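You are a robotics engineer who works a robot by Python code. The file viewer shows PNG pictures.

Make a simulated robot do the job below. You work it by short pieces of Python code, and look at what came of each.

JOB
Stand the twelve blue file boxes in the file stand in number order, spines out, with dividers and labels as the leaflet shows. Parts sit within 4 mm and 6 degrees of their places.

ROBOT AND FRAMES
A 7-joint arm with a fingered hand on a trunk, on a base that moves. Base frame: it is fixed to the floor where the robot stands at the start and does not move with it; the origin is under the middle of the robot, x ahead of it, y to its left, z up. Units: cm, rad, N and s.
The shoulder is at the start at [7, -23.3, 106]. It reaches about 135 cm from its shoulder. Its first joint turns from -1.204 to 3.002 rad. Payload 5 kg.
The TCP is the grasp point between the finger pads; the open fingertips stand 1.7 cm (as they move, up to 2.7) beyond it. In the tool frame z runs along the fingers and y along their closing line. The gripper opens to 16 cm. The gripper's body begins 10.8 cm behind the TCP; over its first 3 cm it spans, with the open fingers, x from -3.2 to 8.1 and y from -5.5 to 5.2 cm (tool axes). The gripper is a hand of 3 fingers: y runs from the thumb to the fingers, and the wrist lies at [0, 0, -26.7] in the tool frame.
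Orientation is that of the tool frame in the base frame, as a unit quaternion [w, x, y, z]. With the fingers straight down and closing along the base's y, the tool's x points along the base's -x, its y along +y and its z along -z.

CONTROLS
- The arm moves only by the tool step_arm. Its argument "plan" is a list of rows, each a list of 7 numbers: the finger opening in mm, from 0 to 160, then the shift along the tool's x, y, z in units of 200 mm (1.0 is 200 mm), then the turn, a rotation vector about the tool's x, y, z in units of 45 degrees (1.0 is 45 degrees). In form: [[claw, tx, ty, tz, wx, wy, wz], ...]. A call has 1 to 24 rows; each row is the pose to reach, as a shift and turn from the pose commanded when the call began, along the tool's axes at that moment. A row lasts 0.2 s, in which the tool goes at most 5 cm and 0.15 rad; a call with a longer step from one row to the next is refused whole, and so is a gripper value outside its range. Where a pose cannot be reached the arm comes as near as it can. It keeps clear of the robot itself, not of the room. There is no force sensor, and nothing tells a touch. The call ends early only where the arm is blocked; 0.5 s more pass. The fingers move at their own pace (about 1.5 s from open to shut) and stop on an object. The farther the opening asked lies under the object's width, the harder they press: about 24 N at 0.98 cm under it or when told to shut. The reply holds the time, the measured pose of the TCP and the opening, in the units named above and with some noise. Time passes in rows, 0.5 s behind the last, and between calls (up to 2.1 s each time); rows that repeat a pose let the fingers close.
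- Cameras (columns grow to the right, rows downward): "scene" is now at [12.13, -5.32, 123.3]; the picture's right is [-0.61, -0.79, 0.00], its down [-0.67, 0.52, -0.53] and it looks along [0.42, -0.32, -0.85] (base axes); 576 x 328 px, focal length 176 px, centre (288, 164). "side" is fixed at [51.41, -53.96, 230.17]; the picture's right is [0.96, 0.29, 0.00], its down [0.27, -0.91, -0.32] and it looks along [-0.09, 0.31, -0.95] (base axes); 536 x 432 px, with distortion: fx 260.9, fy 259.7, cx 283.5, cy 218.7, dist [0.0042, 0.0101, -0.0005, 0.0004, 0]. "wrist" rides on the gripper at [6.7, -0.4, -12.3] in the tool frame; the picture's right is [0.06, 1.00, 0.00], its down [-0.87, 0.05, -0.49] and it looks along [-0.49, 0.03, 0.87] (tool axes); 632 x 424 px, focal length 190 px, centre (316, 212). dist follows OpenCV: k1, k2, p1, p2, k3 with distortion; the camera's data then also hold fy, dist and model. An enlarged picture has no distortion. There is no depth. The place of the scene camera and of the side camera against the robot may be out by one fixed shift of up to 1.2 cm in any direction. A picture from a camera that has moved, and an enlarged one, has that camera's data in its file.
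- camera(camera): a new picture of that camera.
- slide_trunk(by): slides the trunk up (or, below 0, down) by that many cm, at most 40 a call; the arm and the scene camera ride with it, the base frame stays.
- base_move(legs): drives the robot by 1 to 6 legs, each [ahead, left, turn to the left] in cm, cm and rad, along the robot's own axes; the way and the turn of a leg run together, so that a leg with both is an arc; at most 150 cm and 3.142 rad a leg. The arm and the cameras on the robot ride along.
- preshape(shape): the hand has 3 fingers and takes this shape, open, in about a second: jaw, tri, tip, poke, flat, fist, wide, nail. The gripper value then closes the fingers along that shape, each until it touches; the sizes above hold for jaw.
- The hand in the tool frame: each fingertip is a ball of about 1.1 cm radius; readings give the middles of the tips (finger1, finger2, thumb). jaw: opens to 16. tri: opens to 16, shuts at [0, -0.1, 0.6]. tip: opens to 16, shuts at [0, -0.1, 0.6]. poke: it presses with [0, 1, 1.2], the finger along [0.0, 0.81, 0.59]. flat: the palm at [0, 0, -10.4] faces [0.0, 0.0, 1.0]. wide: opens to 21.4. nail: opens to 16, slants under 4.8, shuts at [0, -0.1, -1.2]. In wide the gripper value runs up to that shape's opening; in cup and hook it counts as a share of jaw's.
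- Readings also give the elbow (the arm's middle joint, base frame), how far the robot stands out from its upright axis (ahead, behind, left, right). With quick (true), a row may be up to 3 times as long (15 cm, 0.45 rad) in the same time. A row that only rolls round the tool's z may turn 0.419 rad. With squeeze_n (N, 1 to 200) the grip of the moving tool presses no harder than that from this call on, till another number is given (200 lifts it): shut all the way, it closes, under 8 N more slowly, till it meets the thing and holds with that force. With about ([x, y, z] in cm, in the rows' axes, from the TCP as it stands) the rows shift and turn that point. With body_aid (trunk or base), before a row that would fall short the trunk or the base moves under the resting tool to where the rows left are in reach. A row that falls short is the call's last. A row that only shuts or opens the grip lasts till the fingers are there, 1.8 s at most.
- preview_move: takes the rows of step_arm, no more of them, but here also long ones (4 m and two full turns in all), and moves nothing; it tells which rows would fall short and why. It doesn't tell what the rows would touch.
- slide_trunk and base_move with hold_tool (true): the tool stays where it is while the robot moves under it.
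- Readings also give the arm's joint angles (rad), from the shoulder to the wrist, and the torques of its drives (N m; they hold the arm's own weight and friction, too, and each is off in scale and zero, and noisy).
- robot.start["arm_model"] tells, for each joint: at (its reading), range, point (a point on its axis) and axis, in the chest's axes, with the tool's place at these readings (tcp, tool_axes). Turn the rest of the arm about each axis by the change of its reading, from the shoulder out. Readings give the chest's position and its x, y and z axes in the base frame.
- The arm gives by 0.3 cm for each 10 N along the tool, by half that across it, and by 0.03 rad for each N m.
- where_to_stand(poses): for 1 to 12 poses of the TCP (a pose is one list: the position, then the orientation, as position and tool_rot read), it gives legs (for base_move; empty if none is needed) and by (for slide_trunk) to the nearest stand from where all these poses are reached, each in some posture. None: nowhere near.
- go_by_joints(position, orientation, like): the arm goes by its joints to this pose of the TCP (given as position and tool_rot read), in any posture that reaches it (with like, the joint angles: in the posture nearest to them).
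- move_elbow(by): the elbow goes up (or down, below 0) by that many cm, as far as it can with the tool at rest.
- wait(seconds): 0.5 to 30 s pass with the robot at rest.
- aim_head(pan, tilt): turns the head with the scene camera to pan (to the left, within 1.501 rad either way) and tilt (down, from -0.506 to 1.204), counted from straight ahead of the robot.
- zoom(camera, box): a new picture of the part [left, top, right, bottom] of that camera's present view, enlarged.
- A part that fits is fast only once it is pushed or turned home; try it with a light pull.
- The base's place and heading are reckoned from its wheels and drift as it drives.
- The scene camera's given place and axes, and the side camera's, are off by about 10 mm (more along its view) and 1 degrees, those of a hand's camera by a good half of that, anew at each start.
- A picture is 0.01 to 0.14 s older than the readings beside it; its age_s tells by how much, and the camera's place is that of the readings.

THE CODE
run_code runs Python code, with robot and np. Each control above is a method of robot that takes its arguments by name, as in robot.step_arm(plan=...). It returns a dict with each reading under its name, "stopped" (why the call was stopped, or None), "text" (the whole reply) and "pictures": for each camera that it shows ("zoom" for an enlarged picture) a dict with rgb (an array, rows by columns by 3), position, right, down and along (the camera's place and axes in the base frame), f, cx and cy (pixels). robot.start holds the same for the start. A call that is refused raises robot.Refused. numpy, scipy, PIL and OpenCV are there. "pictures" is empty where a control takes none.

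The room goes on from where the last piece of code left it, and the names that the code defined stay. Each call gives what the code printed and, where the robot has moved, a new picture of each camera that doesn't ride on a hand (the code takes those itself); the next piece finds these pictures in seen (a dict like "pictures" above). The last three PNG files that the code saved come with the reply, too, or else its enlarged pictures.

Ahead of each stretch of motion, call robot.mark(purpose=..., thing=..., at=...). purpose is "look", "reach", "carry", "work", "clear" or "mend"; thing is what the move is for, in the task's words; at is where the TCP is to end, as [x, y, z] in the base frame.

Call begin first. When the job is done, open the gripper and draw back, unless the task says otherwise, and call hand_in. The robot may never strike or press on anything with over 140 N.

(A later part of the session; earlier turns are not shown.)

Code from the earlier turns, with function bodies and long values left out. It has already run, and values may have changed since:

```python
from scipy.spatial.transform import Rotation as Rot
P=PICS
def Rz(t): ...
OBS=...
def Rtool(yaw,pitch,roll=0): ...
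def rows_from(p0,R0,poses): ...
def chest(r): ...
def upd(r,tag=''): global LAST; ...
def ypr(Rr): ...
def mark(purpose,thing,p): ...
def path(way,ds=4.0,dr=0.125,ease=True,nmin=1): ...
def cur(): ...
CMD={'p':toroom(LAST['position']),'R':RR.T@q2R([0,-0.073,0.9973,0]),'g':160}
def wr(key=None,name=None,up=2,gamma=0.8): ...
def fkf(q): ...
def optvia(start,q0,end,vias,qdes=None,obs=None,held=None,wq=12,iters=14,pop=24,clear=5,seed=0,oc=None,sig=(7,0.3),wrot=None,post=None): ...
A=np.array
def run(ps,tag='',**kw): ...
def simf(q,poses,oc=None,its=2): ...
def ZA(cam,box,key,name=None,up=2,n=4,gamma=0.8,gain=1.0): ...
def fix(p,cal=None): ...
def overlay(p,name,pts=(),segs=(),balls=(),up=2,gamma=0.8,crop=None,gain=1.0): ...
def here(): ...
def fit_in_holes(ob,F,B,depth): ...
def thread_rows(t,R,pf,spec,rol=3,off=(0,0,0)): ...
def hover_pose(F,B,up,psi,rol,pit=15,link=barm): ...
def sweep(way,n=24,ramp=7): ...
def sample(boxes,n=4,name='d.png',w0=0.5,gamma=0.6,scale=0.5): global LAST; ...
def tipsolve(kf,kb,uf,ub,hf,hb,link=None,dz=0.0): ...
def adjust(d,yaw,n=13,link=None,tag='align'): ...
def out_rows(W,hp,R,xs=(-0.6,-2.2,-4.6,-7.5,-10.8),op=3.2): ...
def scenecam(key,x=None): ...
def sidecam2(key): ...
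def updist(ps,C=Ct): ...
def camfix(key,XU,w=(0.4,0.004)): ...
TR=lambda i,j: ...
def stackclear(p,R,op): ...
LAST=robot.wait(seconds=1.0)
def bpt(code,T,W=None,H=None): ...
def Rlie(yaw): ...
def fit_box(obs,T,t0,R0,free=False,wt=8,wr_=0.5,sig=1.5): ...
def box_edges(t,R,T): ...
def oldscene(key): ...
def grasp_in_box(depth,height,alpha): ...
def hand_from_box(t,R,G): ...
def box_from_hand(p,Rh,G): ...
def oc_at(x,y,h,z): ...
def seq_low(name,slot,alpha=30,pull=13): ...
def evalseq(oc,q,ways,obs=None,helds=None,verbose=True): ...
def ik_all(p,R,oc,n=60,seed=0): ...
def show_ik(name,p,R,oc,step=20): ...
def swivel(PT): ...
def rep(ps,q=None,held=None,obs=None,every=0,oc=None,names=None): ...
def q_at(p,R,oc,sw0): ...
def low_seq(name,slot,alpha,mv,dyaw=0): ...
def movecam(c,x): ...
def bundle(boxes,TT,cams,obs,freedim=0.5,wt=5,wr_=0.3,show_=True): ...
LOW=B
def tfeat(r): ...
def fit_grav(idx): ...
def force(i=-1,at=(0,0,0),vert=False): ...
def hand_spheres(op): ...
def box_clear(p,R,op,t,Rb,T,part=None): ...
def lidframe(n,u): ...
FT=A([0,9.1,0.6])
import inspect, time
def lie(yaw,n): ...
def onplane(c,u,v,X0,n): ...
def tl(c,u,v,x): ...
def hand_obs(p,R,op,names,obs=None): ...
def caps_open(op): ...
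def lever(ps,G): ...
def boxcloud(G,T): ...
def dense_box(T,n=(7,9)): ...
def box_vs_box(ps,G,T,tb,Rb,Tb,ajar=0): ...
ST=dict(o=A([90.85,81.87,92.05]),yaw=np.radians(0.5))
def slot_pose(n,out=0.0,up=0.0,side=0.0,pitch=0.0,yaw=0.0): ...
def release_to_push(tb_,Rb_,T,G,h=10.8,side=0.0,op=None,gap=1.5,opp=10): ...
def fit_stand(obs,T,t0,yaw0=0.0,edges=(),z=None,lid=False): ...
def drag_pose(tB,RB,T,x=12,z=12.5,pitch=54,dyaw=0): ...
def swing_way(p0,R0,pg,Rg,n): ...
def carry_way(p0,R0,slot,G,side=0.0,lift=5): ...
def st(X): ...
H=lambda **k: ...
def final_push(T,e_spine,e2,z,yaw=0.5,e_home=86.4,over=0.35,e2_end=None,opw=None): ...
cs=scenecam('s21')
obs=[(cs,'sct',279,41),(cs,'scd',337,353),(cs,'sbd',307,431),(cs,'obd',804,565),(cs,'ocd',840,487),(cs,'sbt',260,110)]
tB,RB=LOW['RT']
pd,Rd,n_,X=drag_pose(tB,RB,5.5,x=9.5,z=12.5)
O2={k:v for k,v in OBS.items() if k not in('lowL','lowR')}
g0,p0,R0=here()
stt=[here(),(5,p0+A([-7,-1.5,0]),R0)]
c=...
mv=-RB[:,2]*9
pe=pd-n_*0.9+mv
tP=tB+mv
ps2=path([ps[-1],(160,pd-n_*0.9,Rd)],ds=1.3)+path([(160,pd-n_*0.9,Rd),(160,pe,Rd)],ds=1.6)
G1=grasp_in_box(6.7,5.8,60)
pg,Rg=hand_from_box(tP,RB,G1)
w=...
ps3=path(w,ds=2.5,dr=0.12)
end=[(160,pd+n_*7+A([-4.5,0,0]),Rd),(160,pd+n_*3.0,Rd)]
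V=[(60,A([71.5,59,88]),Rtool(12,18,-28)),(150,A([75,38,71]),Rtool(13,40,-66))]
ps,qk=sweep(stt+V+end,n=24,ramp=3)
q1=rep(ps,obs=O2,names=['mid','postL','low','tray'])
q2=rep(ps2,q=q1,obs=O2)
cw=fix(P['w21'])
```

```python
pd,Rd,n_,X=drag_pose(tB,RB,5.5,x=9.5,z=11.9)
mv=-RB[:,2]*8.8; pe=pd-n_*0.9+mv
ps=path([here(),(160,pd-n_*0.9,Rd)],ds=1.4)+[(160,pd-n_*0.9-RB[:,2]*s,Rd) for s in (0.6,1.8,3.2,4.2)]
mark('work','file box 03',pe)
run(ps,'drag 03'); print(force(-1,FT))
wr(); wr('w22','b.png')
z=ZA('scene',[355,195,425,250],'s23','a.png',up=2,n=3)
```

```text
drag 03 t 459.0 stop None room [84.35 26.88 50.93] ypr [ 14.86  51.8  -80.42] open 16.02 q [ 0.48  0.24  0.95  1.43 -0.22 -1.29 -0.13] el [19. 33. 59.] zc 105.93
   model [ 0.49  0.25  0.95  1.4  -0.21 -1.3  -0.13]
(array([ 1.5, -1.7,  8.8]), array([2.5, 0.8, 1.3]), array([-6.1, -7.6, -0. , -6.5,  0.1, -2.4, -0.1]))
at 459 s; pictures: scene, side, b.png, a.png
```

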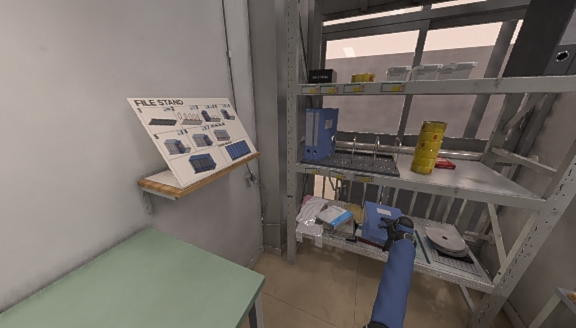

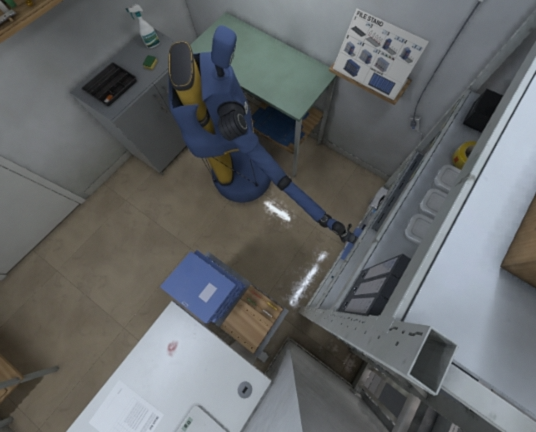

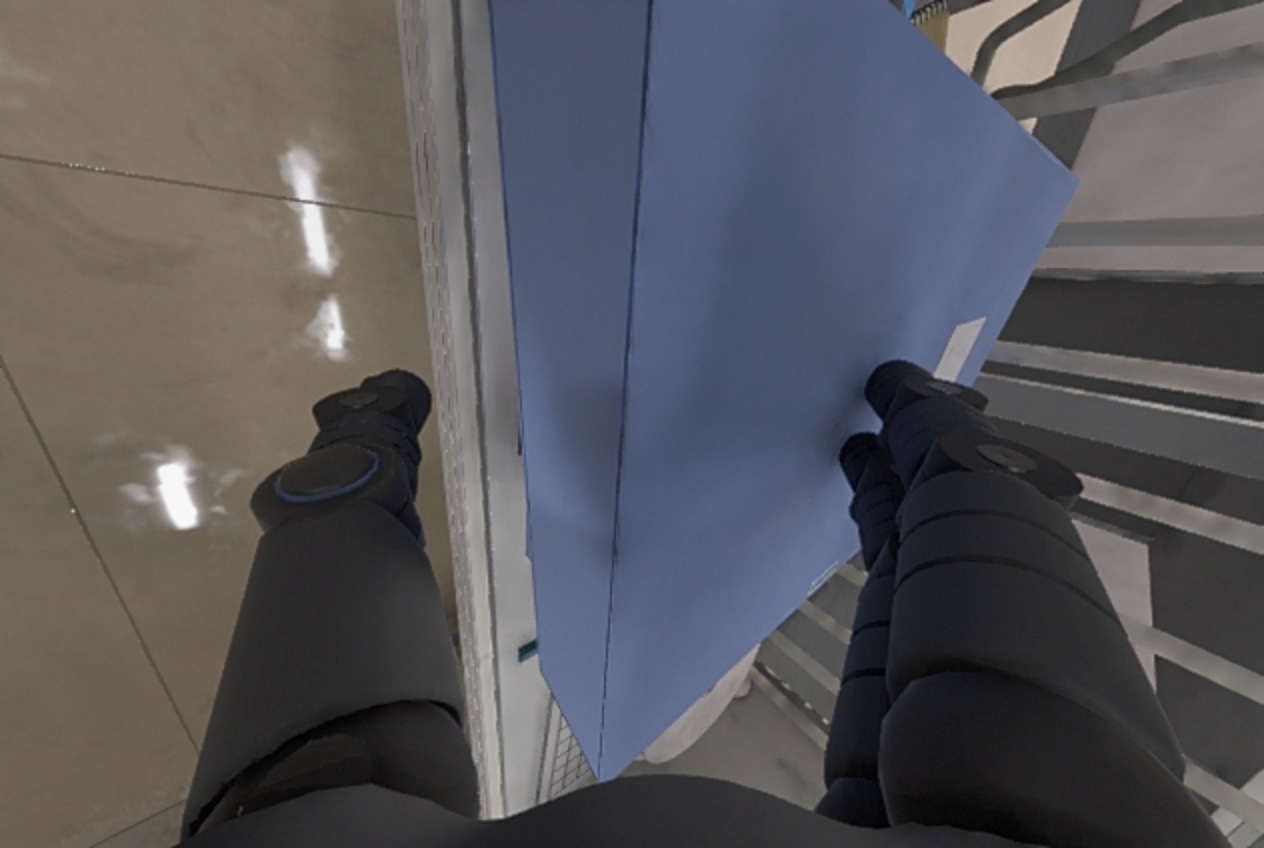

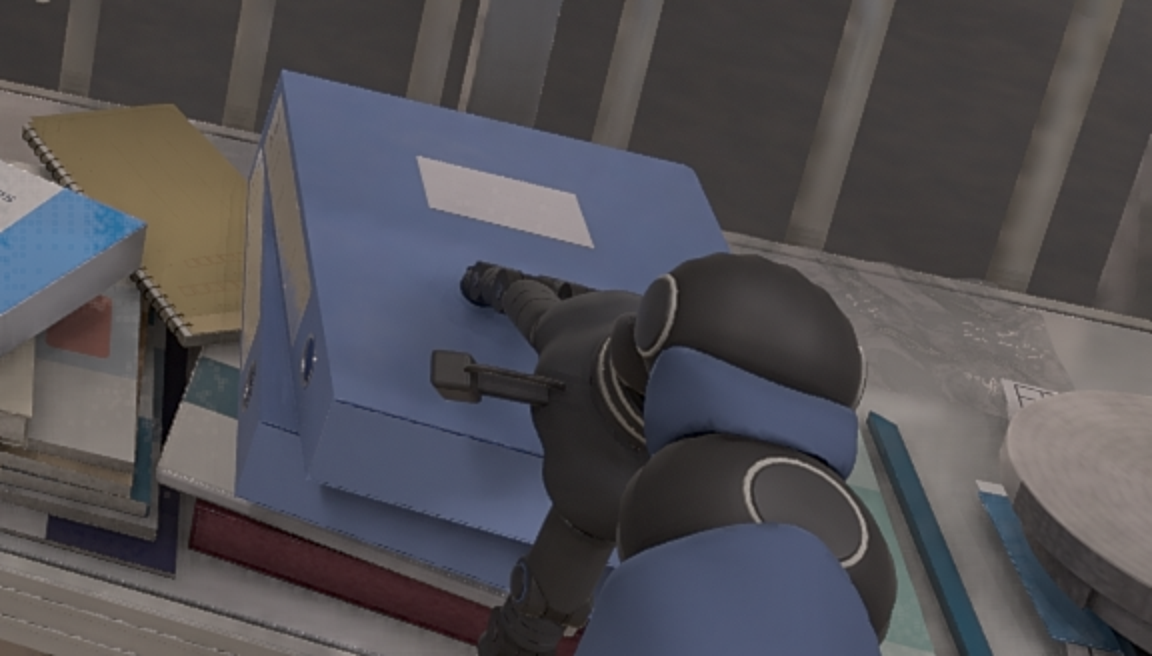

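```python
mv=-RB[:,2]*9.6; pe=pd-n_*0.9+mv; tP=tB+mv+A([0.3,0,0])
G1=grasp_in_box(6.7,5.8,60); pg,Rg=hand_from_box(tP,RB,G1); print(pg,ypr(Rg))
psa=path([here(),(160,pe,Rd)],ds=1.5)
w=[(160,pe,Rd),(160,pe+n_*2.6+A([-0.3,0,0]),Rd),(140,pg+A([-5.8,-0.5,2.8]),Rtool(2,32,-84)),(115,pg+A([-4.8,1.2,1.2]),Rtool(-13,10,-84))]
psb=path(w,ds=2.5,dr=0.12)
q1=rep(psa+psb,obs=O2); print([box_clear(p[1],p[2],p[0]/10,tP,RB,5.5) for p in psb])
mark('work','file box 03',pe); run(psa,'drag 03'); print(force(-1,FT))
mark('reach','file box 03',pg); run(psb,'swing 03')
wr(); wr('w23','b.png')
z=ZA('scene',[355,200,425,255],'s24','a.png',up=2,n=3)
cw=fix(P['w23']); overlay(cw,'b.png',segs=box_edges(tP,RB,5.5))
```

```text
[80.51 29.04 52.63] [-22.54   2.65 -84.37]
rows 15 q [ 0.22 -0.05  0.71  1.66  0.33 -0.33 -0.14] sw -14 marg 0.35 j2 err 0.02 body 2.9 green 22.5 arm 11.8 mid hand 5.9 low [1, 1]
[0.25, 2.36, 3.01, 3.33, 3.19, 2.42, 1.77, 1.47, 1.74, 2.01]
drag 03 t 460.4 stop None room [78.91 26.15 51.09] ypr [ 14.61  51.37 -80.48] open 15.97 q [ 0.44  0.16  1.01  1.57 -0.26 -1.35 -0.15] el [15. 36. 57.] zc 105.93
   model [ 0.44  0.17  1.01  1.54 -0.25 -1.36 -0.15]
(array([-2.2, -1.7, 11.4]), array([2.4, 0.8, 1.3]), array([-5.3, -7.4,  0.8, -8.3,  0.2, -2.5, -0. ]))
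swing 03 t 463.5 stop None room [75.74 30.09 53.91] ypr [-13.35  10.05 -84.34] open 11.54 q [ 0.22 -0.06  0.72  1.67  0.33 -0.33 -0.16] el [-1. 38. 52.] zc 105.99
   model [ 0.22 -0.05  0.71  1.66  0.33 -0.33 -0.14]
at 464 s; pictures: scene, side, a.png, b.png
```

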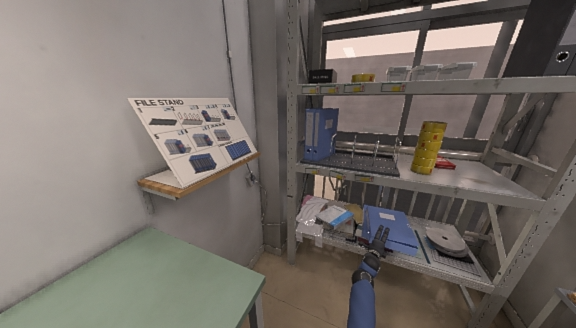

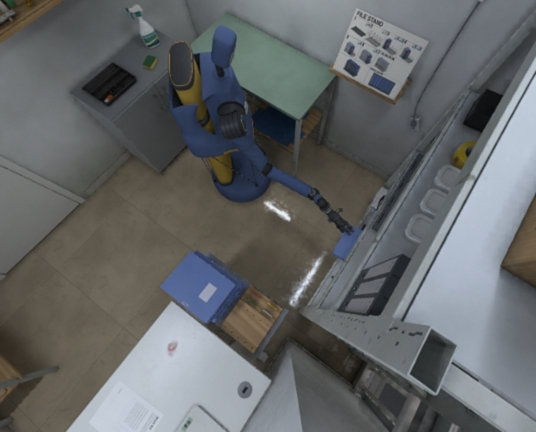

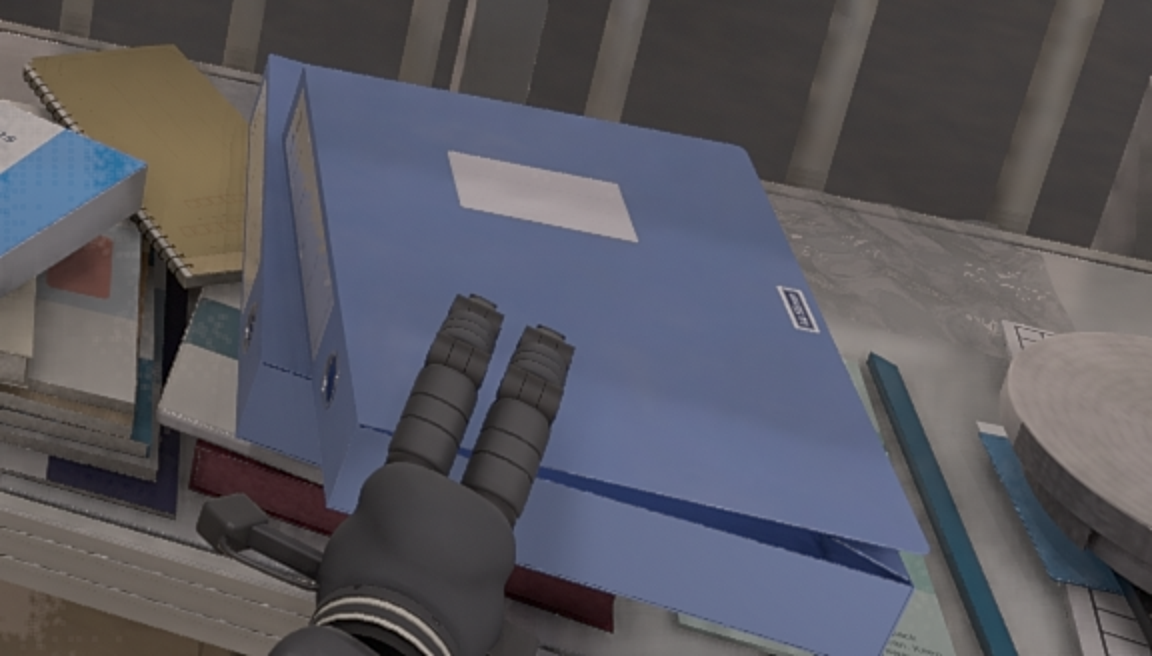

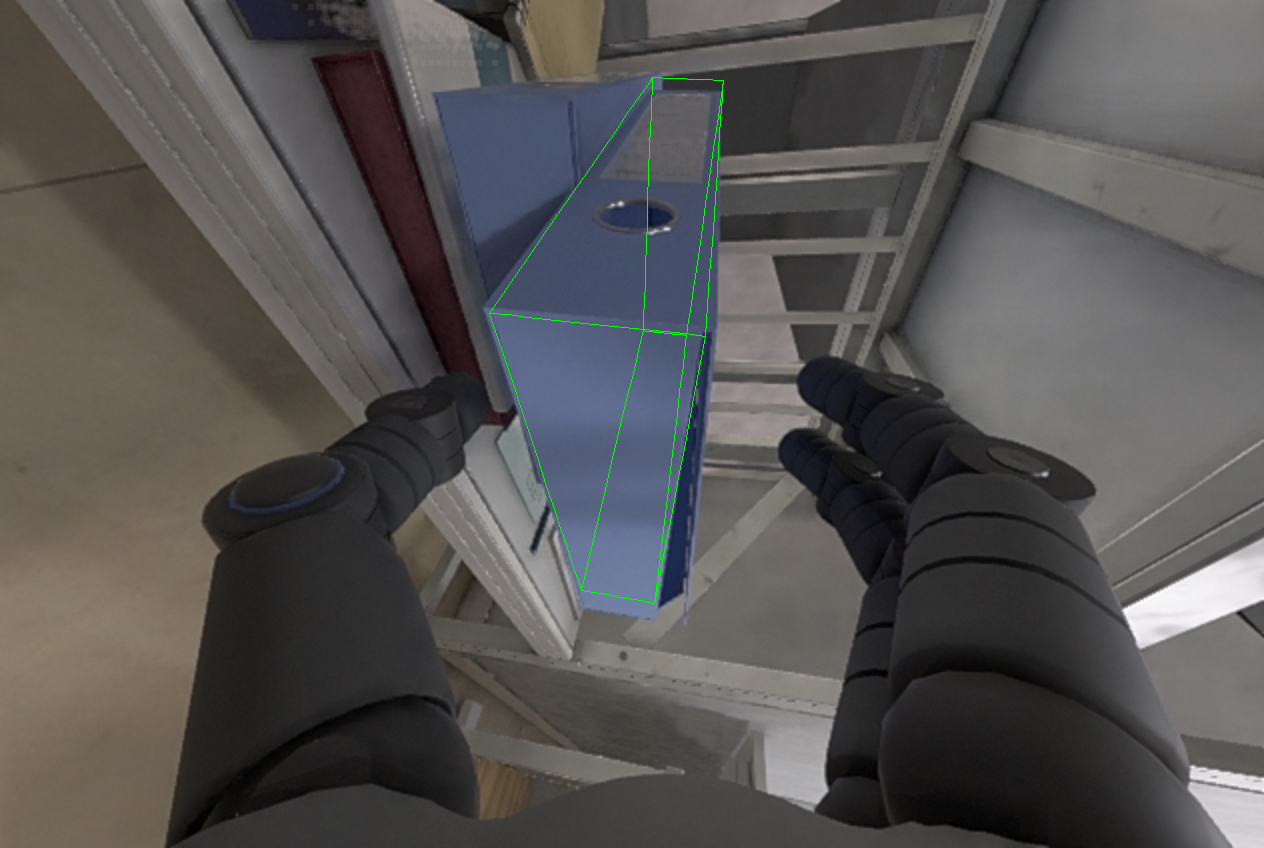

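```python
obs=[(cw,'sbd',483,309),(cw,'scd',711,332),(cw,'sct',722,91),(cw,'sbt',653,89),(cw,'obd',581,609),(cw,'ocd',657,619)]
t1,R1=fit_box(obs,5.5,tP,RB)
cs=scenecam('s24')
tR,RR4=fit_box([(cw,'sbd',434,93),(cw,'scd',573,100),(cw,'sct',663,75),(cs,'sbd',235,437),(cs,'scd',261,363),(cs,'sct',269,55)],5.5,*LOW['RB'],wr_=0.02)
G1=grasp_in_box(6.6,5.7,60); pg,Rg=hand_from_box(t1,R1,G1); print(pg,ypr(Rg))
ps=path([here(),(80,pg,Rg)],ds=2,dr=0.1); q2=rep(ps,obs=O2); print([box_clear(p[1],p[2],p[0]/10,t1,R1,5.5) for p in ps],box_clear(pg,Rg,7,tR,RR4,5.5),box_clear(pg,Rg,7,*LOW['RB'],5.5))
def box_at_edge(n_lat,e1,psi,T,up=0.0,pitch=0.0,edge='l'):
    """upright box whose far left (or far right) bottom edge is at stand coordinates (e1,-n_lat), yawed by psi"""
    R=Rz(ST['yaw'])@Rot.from_euler('ZY',[psi,pitch],degrees=True).as_matrix(); X=ST['o']+Rz(ST['yaw'])@A([e1,-n_lat,up])
    return X-R@A([24,T/2 if edge=='l' else -T/2,0]),R
p1,R1_=hand_from_box(*box_at_edge(11.5,-11,22,5.5,up=2.5),G1); print(p1,ypr(R1_))
held=boxcloud(G1,5.5)
O3=dict(O2); O3['RB']=([83,15,41],[116,39.5,52.5])
stt=[(0,pg,Rg),(0,pg+A([-1.0,0,2.5]),Rg),(0,pg+A([-6,1,6]),Rtool(-18,-4,-82))]
V,c=optvia(stt,q2,[(0,p1,R1_)],[(0,A([62,36,62]),Rtool(-5,-20,-58)),(0,A([52,50,76]),Rtool(15,-50,-28))],obs=O3,held=held,clear=4,post=lambda ps,Qs:1.5*max(0,lever(ps,G1).max()-6.2),iters=12,qdes=A([0.45,0.2,0,1.5,0.3,0.5,1.4]),wq=3)
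print(c,[(v[1].round(0),ypr(v[2]).round(0)) for v in V])
w=stt+V+[(0,p1,R1_)]
psc,qk=sweep(w,24,3); rep(psc,q=q2,held=held,obs=O2,every=3,names=['mid','low','b1']); print(lever(psc,G1).round(1)); print(box_vs_box(psc,G1,5.5,tR,RR4,5.5,2).round(1))
```

```text
t [73.45 35.26 53.43] len yaw 5.5 len slope 0.3 width slope -5.7 dims [ 0.  0. -0.] res 1.7
t [82.61 39.14 48.29] len yaw 1.0 len slope -0.6 width slope -6.0 dims [ 0. -0. -0.] res 3.7
[79.75 29.26 52.81] [-24.4    2.59 -84.95]
rows 4 q [ 0.34 -0.03  0.72  1.43  0.49 -0.01 -0.18] sw -20 marg 0.35 j2 err 0.01 body 2.9 green 18.3 arm 18.3 gleg hand 7.3 low [3, 1]
[2.0, 1.7, 1.43, 1.17] 1.44 2.61
[ 64.93  61.08 100.25] [ 22.5 -60.    0. ]
42.551387219847925 [(array([78., 36., 61.]), array([  0., -15., -75.])), (array([70., 45., 80.]), array([ 19., -44., -45.]))]
sweep: max step 3.4 0.143
rows 24 q [ 0.47 -0.11  0.63  1.71 -0.45  0.5   1.31] sw -20 marg 0.29 j2 err 0.02 body 1.8 green 10.7 arm 10.7 gleg hand 0.0 mid [9, 14]
    {'mid': 0.0, 'low': 7.7, 'b1': 2.4}
    [80. 29. 53.] [-24.   3. -85.] [ 0.34 -0.04  0.72  1.44  0.49 -0.02 -0.18] [ 4. 41. 54.] -20
    [74. 30. 59.] [-18.  -4. -82.] [ 0.21 -0.09  0.69  1.65  0.38 -0.03 -0.12] [-3. 38. 52.] -15
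    [78. 36. 61.] [  1. -15. -75.] [0.16 0.04 0.66 1.55 0.07 0.13 0.18] [-0. 32. 51.] -5
    [75. 40. 68.] [ 10. -27. -61.] [ 0.16  0.05  0.68  1.58 -0.12  0.3   0.46] [ 0. 31. 51.] -3
    [72. 43. 76.] [ 17. -38. -50.] [ 0.17  0.04  0.69  1.64 -0.24  0.43  0.67] [ 1. 32. 51.] -4
    [69. 48. 84.] [ 21. -47. -36.] [ 0.24  0.02  0.68  1.68 -0.33  0.49  0.89] [ 2. 35. 52.] -8
    [67. 54. 92.] [ 23. -53. -20.] [ 0.33 -0.03  0.66  1.71 -0.4   0.49  1.1 ] [ 4. 41. 54.] -13
    [65. 60. 99.] [ 23. -59.  -4.] [ 0.44 -0.1   0.64  1.71 -0.44  0.49  1.28] [ 6. 47. 57.] -18
[1.  1.  1.3 1.6 2.1 2.5 2.8 3.7 4.3 4.8 5.2 5.4 5.6 5.6 5.8 6.  6.1 6.2 6.1 6.  5.8 5.6 5.4 5.4]
[ 0.   0.2  2.6  4.8  5.2  4.6  4.1  4.6  6.   7.9 10.1 12.5 15.1 17.7 20.6 23.7 27.4 30.9 34.5 38.5 42.5 46.1 48.1 48.4]
at 464 s; pictures: none, as the robot has not moved
```

```python
src=inspect.getsource(optvia).replace("3*max(0,4-body)","2*max(0,1.5-body)").replace("3*max(0,clear-ch[0])","12*max(0,clear-ch[0])").replace("ps=path(way,6,0.2,False)","ps=path(way,5,0.17,False)").replace("armclear(PTc,PTr,ps,obs,held)","armclear(PTc[skip:],PTr[skip:],ps[skip:],obs,held)").replace("post=None):","post=None,skip=0):")
exec(src)
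V,c=optvia(stt,q2,[(0,p1,R1_)],[(0,A([63,40,62]),Rtool(-5,-20,-60)),(0,A([51,54,75]),Rtool(16,-50,-30))],obs=O3,held=held,clear=3.5,post=lambda ps,Qs:1.5*max(0,lever(ps,G1).max()-6.2),iters=12,skip=2,sig=(4,0.15))
print(c,[(v[1].round(0),ypr(v[2]).round(0)) for v in V])
w=stt+V+[(0,p1,R1_)]
psc,qk=sweep(w,24,3); rep(psc,q=q2,held=held,obs=O2,every=3,names=['mid','low','b1']); print(lever(psc,G1).round(1)); print(box_vs_box(psc,G1,5.5,tR,RR4,5.5,2).round(1))
```

```text
36.55529297851115 [(array([63., 34., 59.]), array([ 23., -23., -84.])), (array([48., 49., 82.]), array([ 56., -47., -65.]))]
sweep: max step 4.3 0.187
rows 24 q [ 0.44 -0.08  0.58  1.71 -0.38  0.51  1.35] sw -17 marg 0.32 j2 err 0.03 body 1.4 green 12.6 arm 12.6 gleg hand 2.6 tray [22, 34]
    {'mid': 3.0, 'low': 7.7, 'b1': 4.2}
    [80. 29. 53.] [-24.   3. -85.] [ 0.34 -0.04  0.72  1.44  0.49 -0.02 -0.18] [ 4. 41. 54.] -20
    [72. 31. 59.] [-14.  -6. -82.] [ 0.16 -0.08  0.68  1.68  0.31 -0.02 -0.07] [-5. 37. 51.] -13
    [65. 33. 59.] [ 14. -20. -82.] [-0.12  0.05  0.66  1.71 -0.1   0.27  0.26] [-11.  20.  50.] 9
    [58. 38. 64.] [ 33. -30. -77.] [-0.21  0.1   0.64  1.75 -0.31  0.52  0.48] [-12.  15.  51.] 17
    [51. 44. 73.] [ 45. -38. -70.] [-0.21  0.08  0.62  1.9  -0.41  0.58  0.67] [-13.  16.  51.] 15
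    [48. 50. 83.] [ 55. -48. -62.] [-0.1   0.07  0.58  1.96 -0.48  0.63  0.88] [-9. 20. 50.] 8
    [53. 56. 92.] [ 42. -57. -34.] [ 0.14 -0.03  0.56  1.92 -0.44  0.55  1.14] [-4. 34. 51.] -5
    [63. 60. 99.] [ 26. -60.  -6.] [ 0.39 -0.07  0.57  1.75 -0.39  0.51  1.32] [ 5. 45. 55.] -15
[1.  1.1 1.4 1.6 1.7 1.6 1.3 1.  1.7 2.1 2.4 2.7 2.9 3.  3.1 3.3 4.  4.5 4.9 5.1 5.3 5.4 5.4 5.4]
[ 0.   0.6  3.5  5.2  6.1  6.9  7.8  9.  10.6 12.9 15.5 18.2 21.2 24.7 28.8 32.7 35.8 38.1 40.3 42.6 45.1 47.2 48.2 48.4]
at 464 s; pictures: none, as the robot has not moved
```

```python
p1,R1_=hand_from_box(*box_at_edge(12.3,-13.5,22,5.5,up=3),G1); print(p1)
for V in ([(0,A([62,37,60]),Rtool(6,-21,-68)),(0,A([50,50,75]),Rtool(26,-52,-36))],[(0,A([61,39,60]),Rtool(4,-22,-64)),(0,A([51,52,74]),Rtool(24,-54,-30))]):
    w=stt+V+[(0,p1,R1_)]
    psc,qk=sweep(w,24,3); rep(psc,q=q2,held=held,obs=O2,names=['mid','low','b1','tray']); print(lever(psc,G1).max().round(1),box_vs_box(psc,G1,5.5,tR,RR4,5.5,2)[2:].min().round(1))
```

```text
[ 62.43  60.25 100.75]
sweep: max step 4.4 0.148
rows 24 q [ 0.41 -0.09  0.57  1.78 -0.36  0.48  1.37] sw -16 marg 0.26 j2 err 0.01 body -2.9 green 13.2 arm 13.2 gleg hand 1.7 mid [10, 40]
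    {'mid': 1.7, 'low': 7.7, 'b1': 6.8, 'tray': 4.4}
5.7 3.2
sweep: max step 4.4 0.15
rows 24 q [ 0.4  -0.09  0.56  1.78 -0.35  0.48  1.37] sw -16 marg 0.25 j2 err 0.01 body -3.1 green 13.4 arm 13.4 gleg hand 1.9 mid [11, 40]
    {'mid': 1.9, 'low': 7.7, 'b1': 6.8, 'tray': 4.4}
6.1 3.3
at 464 s; pictures: none, as the robot has not moved
```

```python
for V in ([(0,A([65,34,59]),Rtool(16,-22,-78)),(0,A([52,47,76]),Rtool(38,-50,-50))],[(0,A([66,33,58]),Rtool(18,-24,-76)),(0,A([52,45,74]),Rtool(40,-54,-48))],[(0,A([67,45,60]),Rtool(10,-20,-74)),(0,A([53,56,74]),Rtool(34,-54,-42))],[(0,A([67,31,60]),Rtool(10,-24,-72)),(0,A([53,40,74]),Rtool(34,-56,-42))]):
    w=stt+V+[(0,p1,R1_)]
    psc,qk=sweep(w,24,3); rep(psc,q=q2,held=held,obs=O2,names=['mid','low','b1','tray']); print(lever(psc,G1).max().round(1),box_vs_box(psc,G1,5.5,tR,RR4,5.5,2)[2:].min().round(1))
```

```text
sweep: max step 4.2 0.176
rows 24 q [ 0.42 -0.11  0.59  1.78 -0.4   0.48  1.35] sw -18 marg 0.29 j2 err 0.03 body 0.9 green 12.1 arm 12.1 gleg hand 0.6 mid [10, 40]
    {'mid': 0.6, 'low': 7.7, 'b1': 6.8, 'tray': 4.4}
5.5 3.3
sweep: max step 4.4 0.187
rows 24 q [ 0.43 -0.12  0.61  1.78 -0.42  0.47  1.34] sw -19 marg 0.28 j2 err 0.03 body 0.9 green 11.6 arm 11.6 gleg hand 0.6 mid [10, 40]
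    {'mid': 0.6, 'low': 7.7, 'b1': 6.8, 'tray': 4.4}
5.4 3.3
sweep: max step 4.4 0.148
rows 24 q [ 0.42 -0.12  0.6   1.78 -0.41  0.47  1.34] sw -19 marg 0.27 j2 err 0.01 body -0.2 green 11.8 arm 11.8 gleg hand 0.0 mid [11, 40]
    {'mid': 0.0, 'low': 7.7, 'b1': 6.8, 'tray': 4.4}
5.5 3.3
sweep: max step 4.5 0.187
rows 24 q [ 0.42 -0.11  0.6   1.78 -0.41  0.48  1.34] sw -19 marg 0.29 j2 err 0.03 body 1.2 green 11.9 arm 11.9 gleg hand 0.0 mid [10, 40]
    {'mid': 0.0, 'low': 7.7, 'b1': 6.8, 'tray': 4.4}
5.4 3.2
at 464 s; pictures: none, as the robot has not moved
```

```python
def trunk_sim(q,pose,dz):
    o,Rc=chest(LAST); qq=simf(q,[(0,pose[1]-A([0,0,s]),pose[2]) for s in np.linspace(0,dz,8)])[0][-1]; return qq,(o+A([0,0,dz]),Rc)
for dz in (8,12):
    qq,oc=trunk_sim(LAST['joint angles'],here(),dz); print(dz,qq.round(2))
    qa=rep(ps,q=qq,oc=oc,obs=O2)
    for V in ([(0,A([61,37,60]),Rtool(4,-21,-68)),(0,A([49,50,74]),Rtool(24,-52,-36))],):
        w=stt+V+[(0,p1,R1_)]
        psc,qk=sweep(w,24,3); qb=rep(psc,q=qa,oc=oc,held=held,obs=O2,names=['mid','low','b1','tray']); print(lever(psc,G1).max().round(1),box_vs_box(psc,G1,5.5,tR,RR4,5.5,2)[2:].min().round(1))
    rep(path([w[-1],(0,)+hand_from_box(*slot_pose(3,out=13),G1)],ds=2),q=qb,oc=oc,obs=O2)
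```

```text
8 [ 0.21 -0.05  0.74  1.51  0.29 -0.18 -0.09]
rows 4 q [ 0.34 -0.02  0.75  1.26  0.47  0.13 -0.11] sw -21 marg 0.35 j2 err 0.01 body 3.1 green 18.9 arm 18.9 gleg hand 7.3 low [3, 1]
sweep: max step 4.4 0.146
rows 24 q [ 0.36 -0.1   0.59  1.69 -0.4   0.62  1.33] sw -17 marg 0.25 j2 err 0.01 body -3.2 green 14.6 arm 14.6 gleg hand 1.9 mid [10, 40]
    {'mid': 1.9, 'low': 7.7, 'b1': 6.8, 'tray': 4.4}
5.7 3.3
rows 12 q [ 0.69  0.02  0.52  1.04 -0.2   0.97  0.98] sw -17 marg 0.30 j2 err 0.00 body 2.0 green 10.9 arm 10.9 mid hand 1.3 mid [11, 4]
12 [ 0.2  -0.04  0.74  1.43  0.28 -0.11 -0.06]
rows 4 q [ 0.35 -0.01  0.77  1.16  0.45  0.2  -0.07] sw -22 marg 0.36 j2 err 0.01 body 3.2 green 19.2 arm 19.2 gleg hand 7.3 low [3, 1]
sweep: max step 4.4 0.146
rows 24 q [ 0.34 -0.11  0.61  1.63 -0.44  0.69  1.3 ] sw -17 marg 0.26 j2 err 0.01 body -2.8 green 15.0 arm 15.0 gleg hand 1.9 mid [10, 40]
    {'mid': 1.9, 'low': 7.7, 'b1': 6.8, 'tray': 4.4}
5.7 3.3
rows 12 q [ 0.69  0.04  0.53  0.96 -0.23  1.04  0.96] sw -17 marg 0.30 j2 err 0.00 body 1.9 green 11.0 arm 10.9 mid hand 1.3 mid [11, 4]
at 464 s; pictures: none, as the robot has not moved
```

```python
def swivel_to(q,pose,target,oc=None):
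    q=A(q,float)
    for i in range(200):
        Qs,Es,PTc,PTr=simf(q,[pose],oc); q=Qs[-1]; s=swivel(PTr[-1])
        if abs(s-target)<0.7: break
        p_,R_,pts,axs=fkf(q); J=np.vstack([np.cross(axs,p_-pts).T/30,axs.T]); n=np.linalg.svd(J)[2][-1]
        s2=swivel(simf(q+0.01*n,[pose],oc)[3][-1]); q=q+n*np.clip(0.01*(target-s)/(s2-s),-0.06,0.06)
    return q,PTr[-1,3]
V=[(0,A([60,37,60]),Rtool(4,-22,-68)),(0,A([48.5,50,74]),Rtool(24,-53,-36))]
w=stt+V+[(0,p1,R1_)]; psc,qk=sweep(w,24,3)
for sw in (-14,-7,0,10):
    qq,el=swivel_to(LAST['joint angles'],here(),sw); print(sw,qq.round(2),el.round(1))
    qa=rep(ps,q=qq,obs=O2); qb=rep(psc,q=qa,held=held,obs=O2)
for sw in (0,):
    qq,el=swivel_to(q2,(0,pg,Rg),sw); print('at pinch',sw,qq.round(2),el.round(1)); qb=rep(psc,q=qq,held=held,obs=O2)
```

```text
sweep: max step 4.4 0.148
-14 [ 0.22 -0.06  0.72  1.65  0.32 -0.32 -0.15] [-1.  37.7 51.8]
rows 4 q [ 0.34 -0.03  0.72  1.43  0.49 -0.01 -0.18] sw -20 marg 0.35 j2 err 0.01 body 2.9 green 18.3 arm 18.3 gleg hand 7.3 low [3, 1]
rows 24 q [ 0.4  -0.08  0.55  1.78 -0.34  0.48  1.38] sw -16 marg 0.25 j2 err 0.01 body -3.5 green 13.8 arm 13.8 gleg hand 2.3 mid [10, 40]
-7 [ 0.17  0.01  0.62  1.65  0.41 -0.35 -0.07] [-0.6 33.2 51.2]
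rows 4 q [ 0.3   0.02  0.61  1.42  0.59 -0.05 -0.1 ] sw -13 marg 0.41 j2 err 0.01 body 4.3 green 22.0 arm 21.9 pile hand 7.3 low [3, 1]
rows 24 q [ 0.36 -0.02  0.47  1.78 -0.22  0.5   1.43] sw -10 marg 0.32 j2 err 0.01 body 0.1 green 16.7 arm 16.7 gleg hand 2.3 mid [10, 40]
0 [ 0.12  0.09  0.52  1.64  0.49 -0.38  0.01] [ 0.1 28.6 51. ]
rows 4 q [ 0.26  0.09  0.51  1.41  0.68 -0.09 -0.02] sw -7 marg 0.49 j2 err 0.01 body 5.7 green 25.1 arm 21.9 pile hand 7.3 low [3, 1]
rows 24 q [ 0.33  0.05  0.37  1.79 -0.07  0.5   1.5 ] sw -4 marg 0.40 j2 err 0.01 body 3.7 green 20.2 arm 20.2 gleg hand 2.3 mid [10, 40]
10 [ 0.06  0.19  0.39  1.64  0.59 -0.42  0.12] [ 1.8 22.7 51.5]
rows 4 q [ 0.21  0.18  0.36  1.39  0.8  -0.17  0.09] sw 3 marg 0.58 j2 err 0.01 body 7.7 green 28.8 arm 21.9 pile hand 7.3 low [3, 1]
rows 24 q [0.29 0.17 0.23 1.78 0.14 0.5  1.6 ] sw 5 marg 0.52 j2 err 0.01 body 6.2 green 23.4 arm 22.0 pile hand 2.3 mid [10, 40]
at pinch 0 [ 0.23  0.15  0.41  1.4   0.76 -0.14  0.05] [ 6.6 30.5 52.9]
rows 24 q [0.3  0.13 0.28 1.79 0.07 0.5  1.57] sw 2 marg 0.48 j2 err 0.01 body 5.3 green 22.5 arm 22.0 pile hand 2.3 mid [10, 40]
at 464 s; pictures: none, as the robot has not moved
```

```python
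mark('reach','file box 03',pg)
r=upd(robot.move_elbow(by=-3),'elbow'); print(swivel(simf(LAST['joint angles'],[here()])[3][-1]))
ps=path([here(),(80,pg,Rg)],ds=2,dr=0.1); q2=rep(ps,obs=O2); qb=rep(psc,q=q2,held=held,obs=O2)
run(ps+[(0,pg,Rg)],'pinch 03'); print(LAST['fingertips'],force(-1))
wr(); wr('w24','b.png')
z=ZA('scene',[355,200,425,255],'s25','a.png',up=2,n=3)
```

```text
elbow t 464.3 stop None room [75.73 30.11 53.89] ypr [-13.35  10.05 -84.34] open 11.54 q [ 0.17  0.01  0.62  1.67  0.41 -0.35 -0.08] el [-1. 33. 51.] zc 105.96
-7.868814651880642
rows 4 q [ 0.3   0.02  0.62  1.42  0.58 -0.05 -0.1 ] sw -14 marg 0.41 j2 err 0.01 body 4.2 green 21.8 arm 21.8 gleg hand 7.3 low [3, 1]
rows 24 q [ 0.37 -0.03  0.47  1.78 -0.23  0.49  1.43] sw -11 marg 0.31 j2 err 0.01 body -0.1 green 16.6 arm 16.6 gleg hand 2.3 mid [10, 40]
pinch 03 t 467.3 stop None room [79.65 28.98 53.04] ypr [-24.46   2.69 -85.45] open 5.1 q [ 0.29  0.02  0.62  1.44  0.59 -0.06 -0.11] el [ 5. 38. 53.] zc 105.92
   model [ 0.3   0.02  0.62  1.42  0.58 -0.05 -0.1 ]
[[1.49, 3.51, 0.56], [-1.47, 3.46, 0.54], [0.01, -3.72, 0.41]] (array([-1. ,  0.3, -0.6]), array([2.5, 1.1, 0.8]), array([ 1.1,  0.7,  0.3,  0.5, -0.1,  0.1,  0.1]))
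at 467 s; pictures: scene, side, b.png, a.png
```

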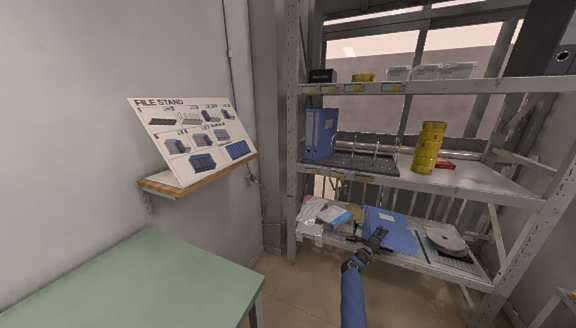

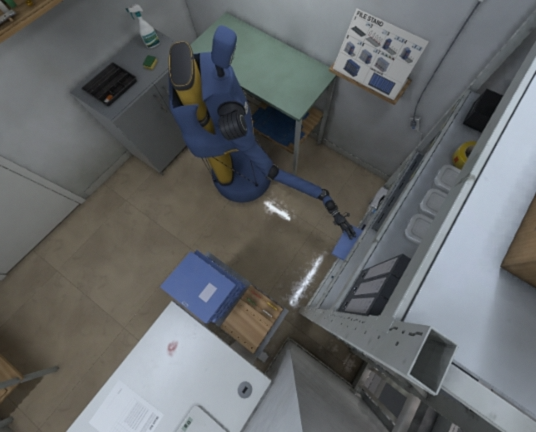

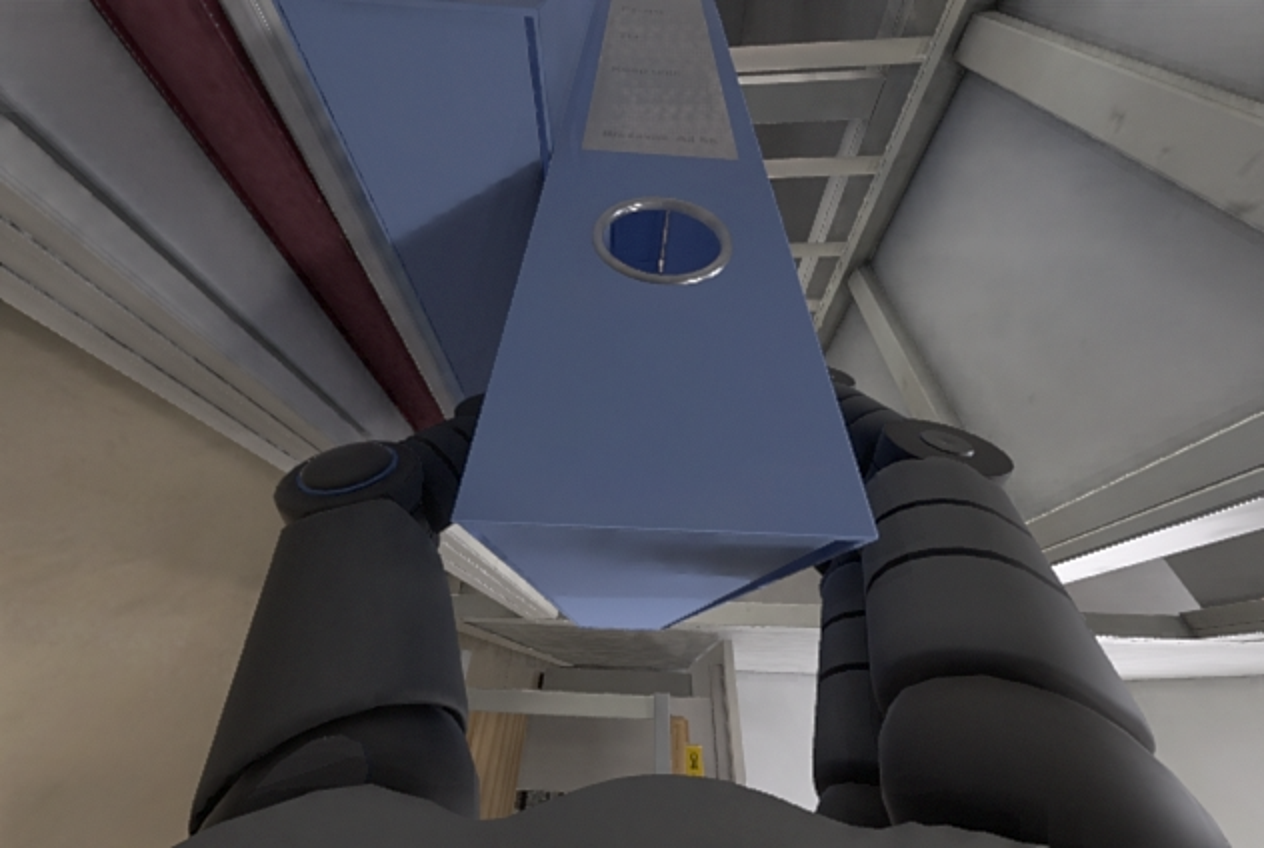

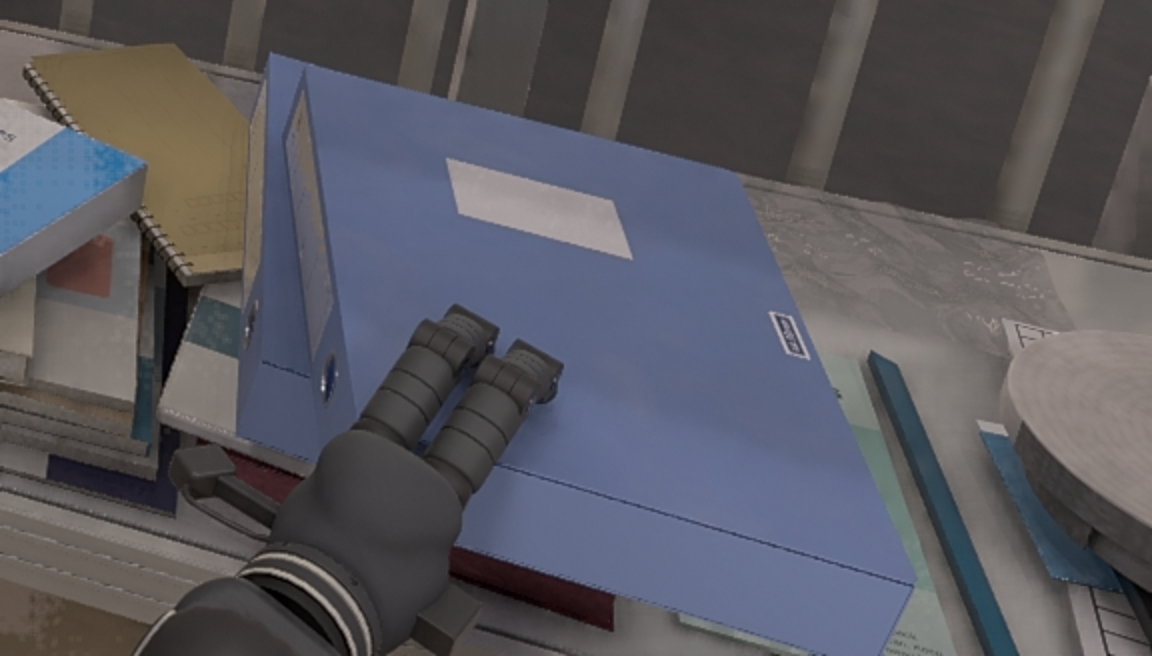

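```python
cw=fix(P['w24']); hp,hR=cur()
t2,R2=fit_box([(cw,'sbd',451,520),(cw,'scd',878,539),(cw,'obd',579,627),(cw,'ocd',662,629)],5.5,t1,R1)
G=((hp-t2)@R2,R2.T@hR); print('G',G[0], ypr(G[1])); held=boxcloud(G,5.5)
g0,p0,R0=here()
p1,R1_=hand_from_box(*box_at_edge(12.3,-13.5,22,5.5,up=3),G)
stt=[here(),(0,p0+A([-1.0,0,2.5]),R0),(0,p0+A([-6,1,6]),Rtool(-17,-5,-83))]
V=[(0,A([60,36,60]),Rtool(8,-23,-70)),(0,A([48,49,74]),Rtool(28,-53,-39))]
w=stt+V+[(0,p1,R1_)]; psc,qk=sweep(w,24,2); qb=rep(psc,held=held,obs=O2,names=['mid','tray','b1']); print(qk,lever(psc,G).max(),box_vs_box(psc,G,5.5,tR,RR4,5.5,2).round(1)[:8])
```

```text
t [73.15 35.42 53.73] len yaw 5.3 len slope -0.2 width slope -5.7 dims [-0.  0.  0.] res 0.3
G [ 7.04 -0.03  5.89] [ -0.62 -60.17   0.28]
sweep: max step 4.4 0.145
rows 24 q [ 0.38 -0.03  0.48  1.78 -0.23  0.5   1.42] sw -11 marg 0.32 j2 err 0.01 body 0.6 green 16.3 arm 16.3 gleg hand 3.3 mid [10, 40]
    {'mid': 3.3, 'tray': 4.5, 'b1': 6.8}
False 5.170323319891087 [0.  1.7 4.4 5.4 5.9 6.9 8.2 9.8]
at 467 s; pictures: none, as the robot has not moved
```

```python
r=robot.preview_move(plan=rows_from(CMD['p'],CMD['R'],psc)); print(r['text'][:600])
if 'short' not in r['text'] or 'no row' in r['text'].lower() or 'none' in r['text'].lower():
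    mark('carry','file box 03',hand_from_box(*slot_pose(3,out=13),G)[0])
    run(psc,'carry 03',quick=qk); print(LAST['fingertips'])
    wr(); wr('w25','b.png')
    z=ZA('scene',[290,95,410,185],'s26','a.png',up=2,n=3)
    z=ZA('wrist',[230,270,420,390],'z1','c.png',up=2,n=3,gamma=0.7)
```

```text
every row is in reach
fingertips at the last pose, as now bent (base frame): [[77.7, 34.5, 102.2], [80.2, 34.7, 100.7], [78.4, 41.8, 101.3]]
carry 03 t 473.1 stop None room [ 63.12  60.65 101.08] ypr [ 22.41 -60.19  -0.49] open 5.0 q [ 0.38 -0.02  0.47  1.78 -0.22  0.49  1.42] el [ 6. 43. 55.] zc 105.81
   model [ 0.38 -0.03  0.48  1.78 -0.23  0.5   1.42]
[[1.49, 3.51, 0.56], [-1.49, 3.48, 0.58], [0.01, -3.72, 0.41]]
at 473 s; pictures: scene, side, b.png, a.png, c.png
```

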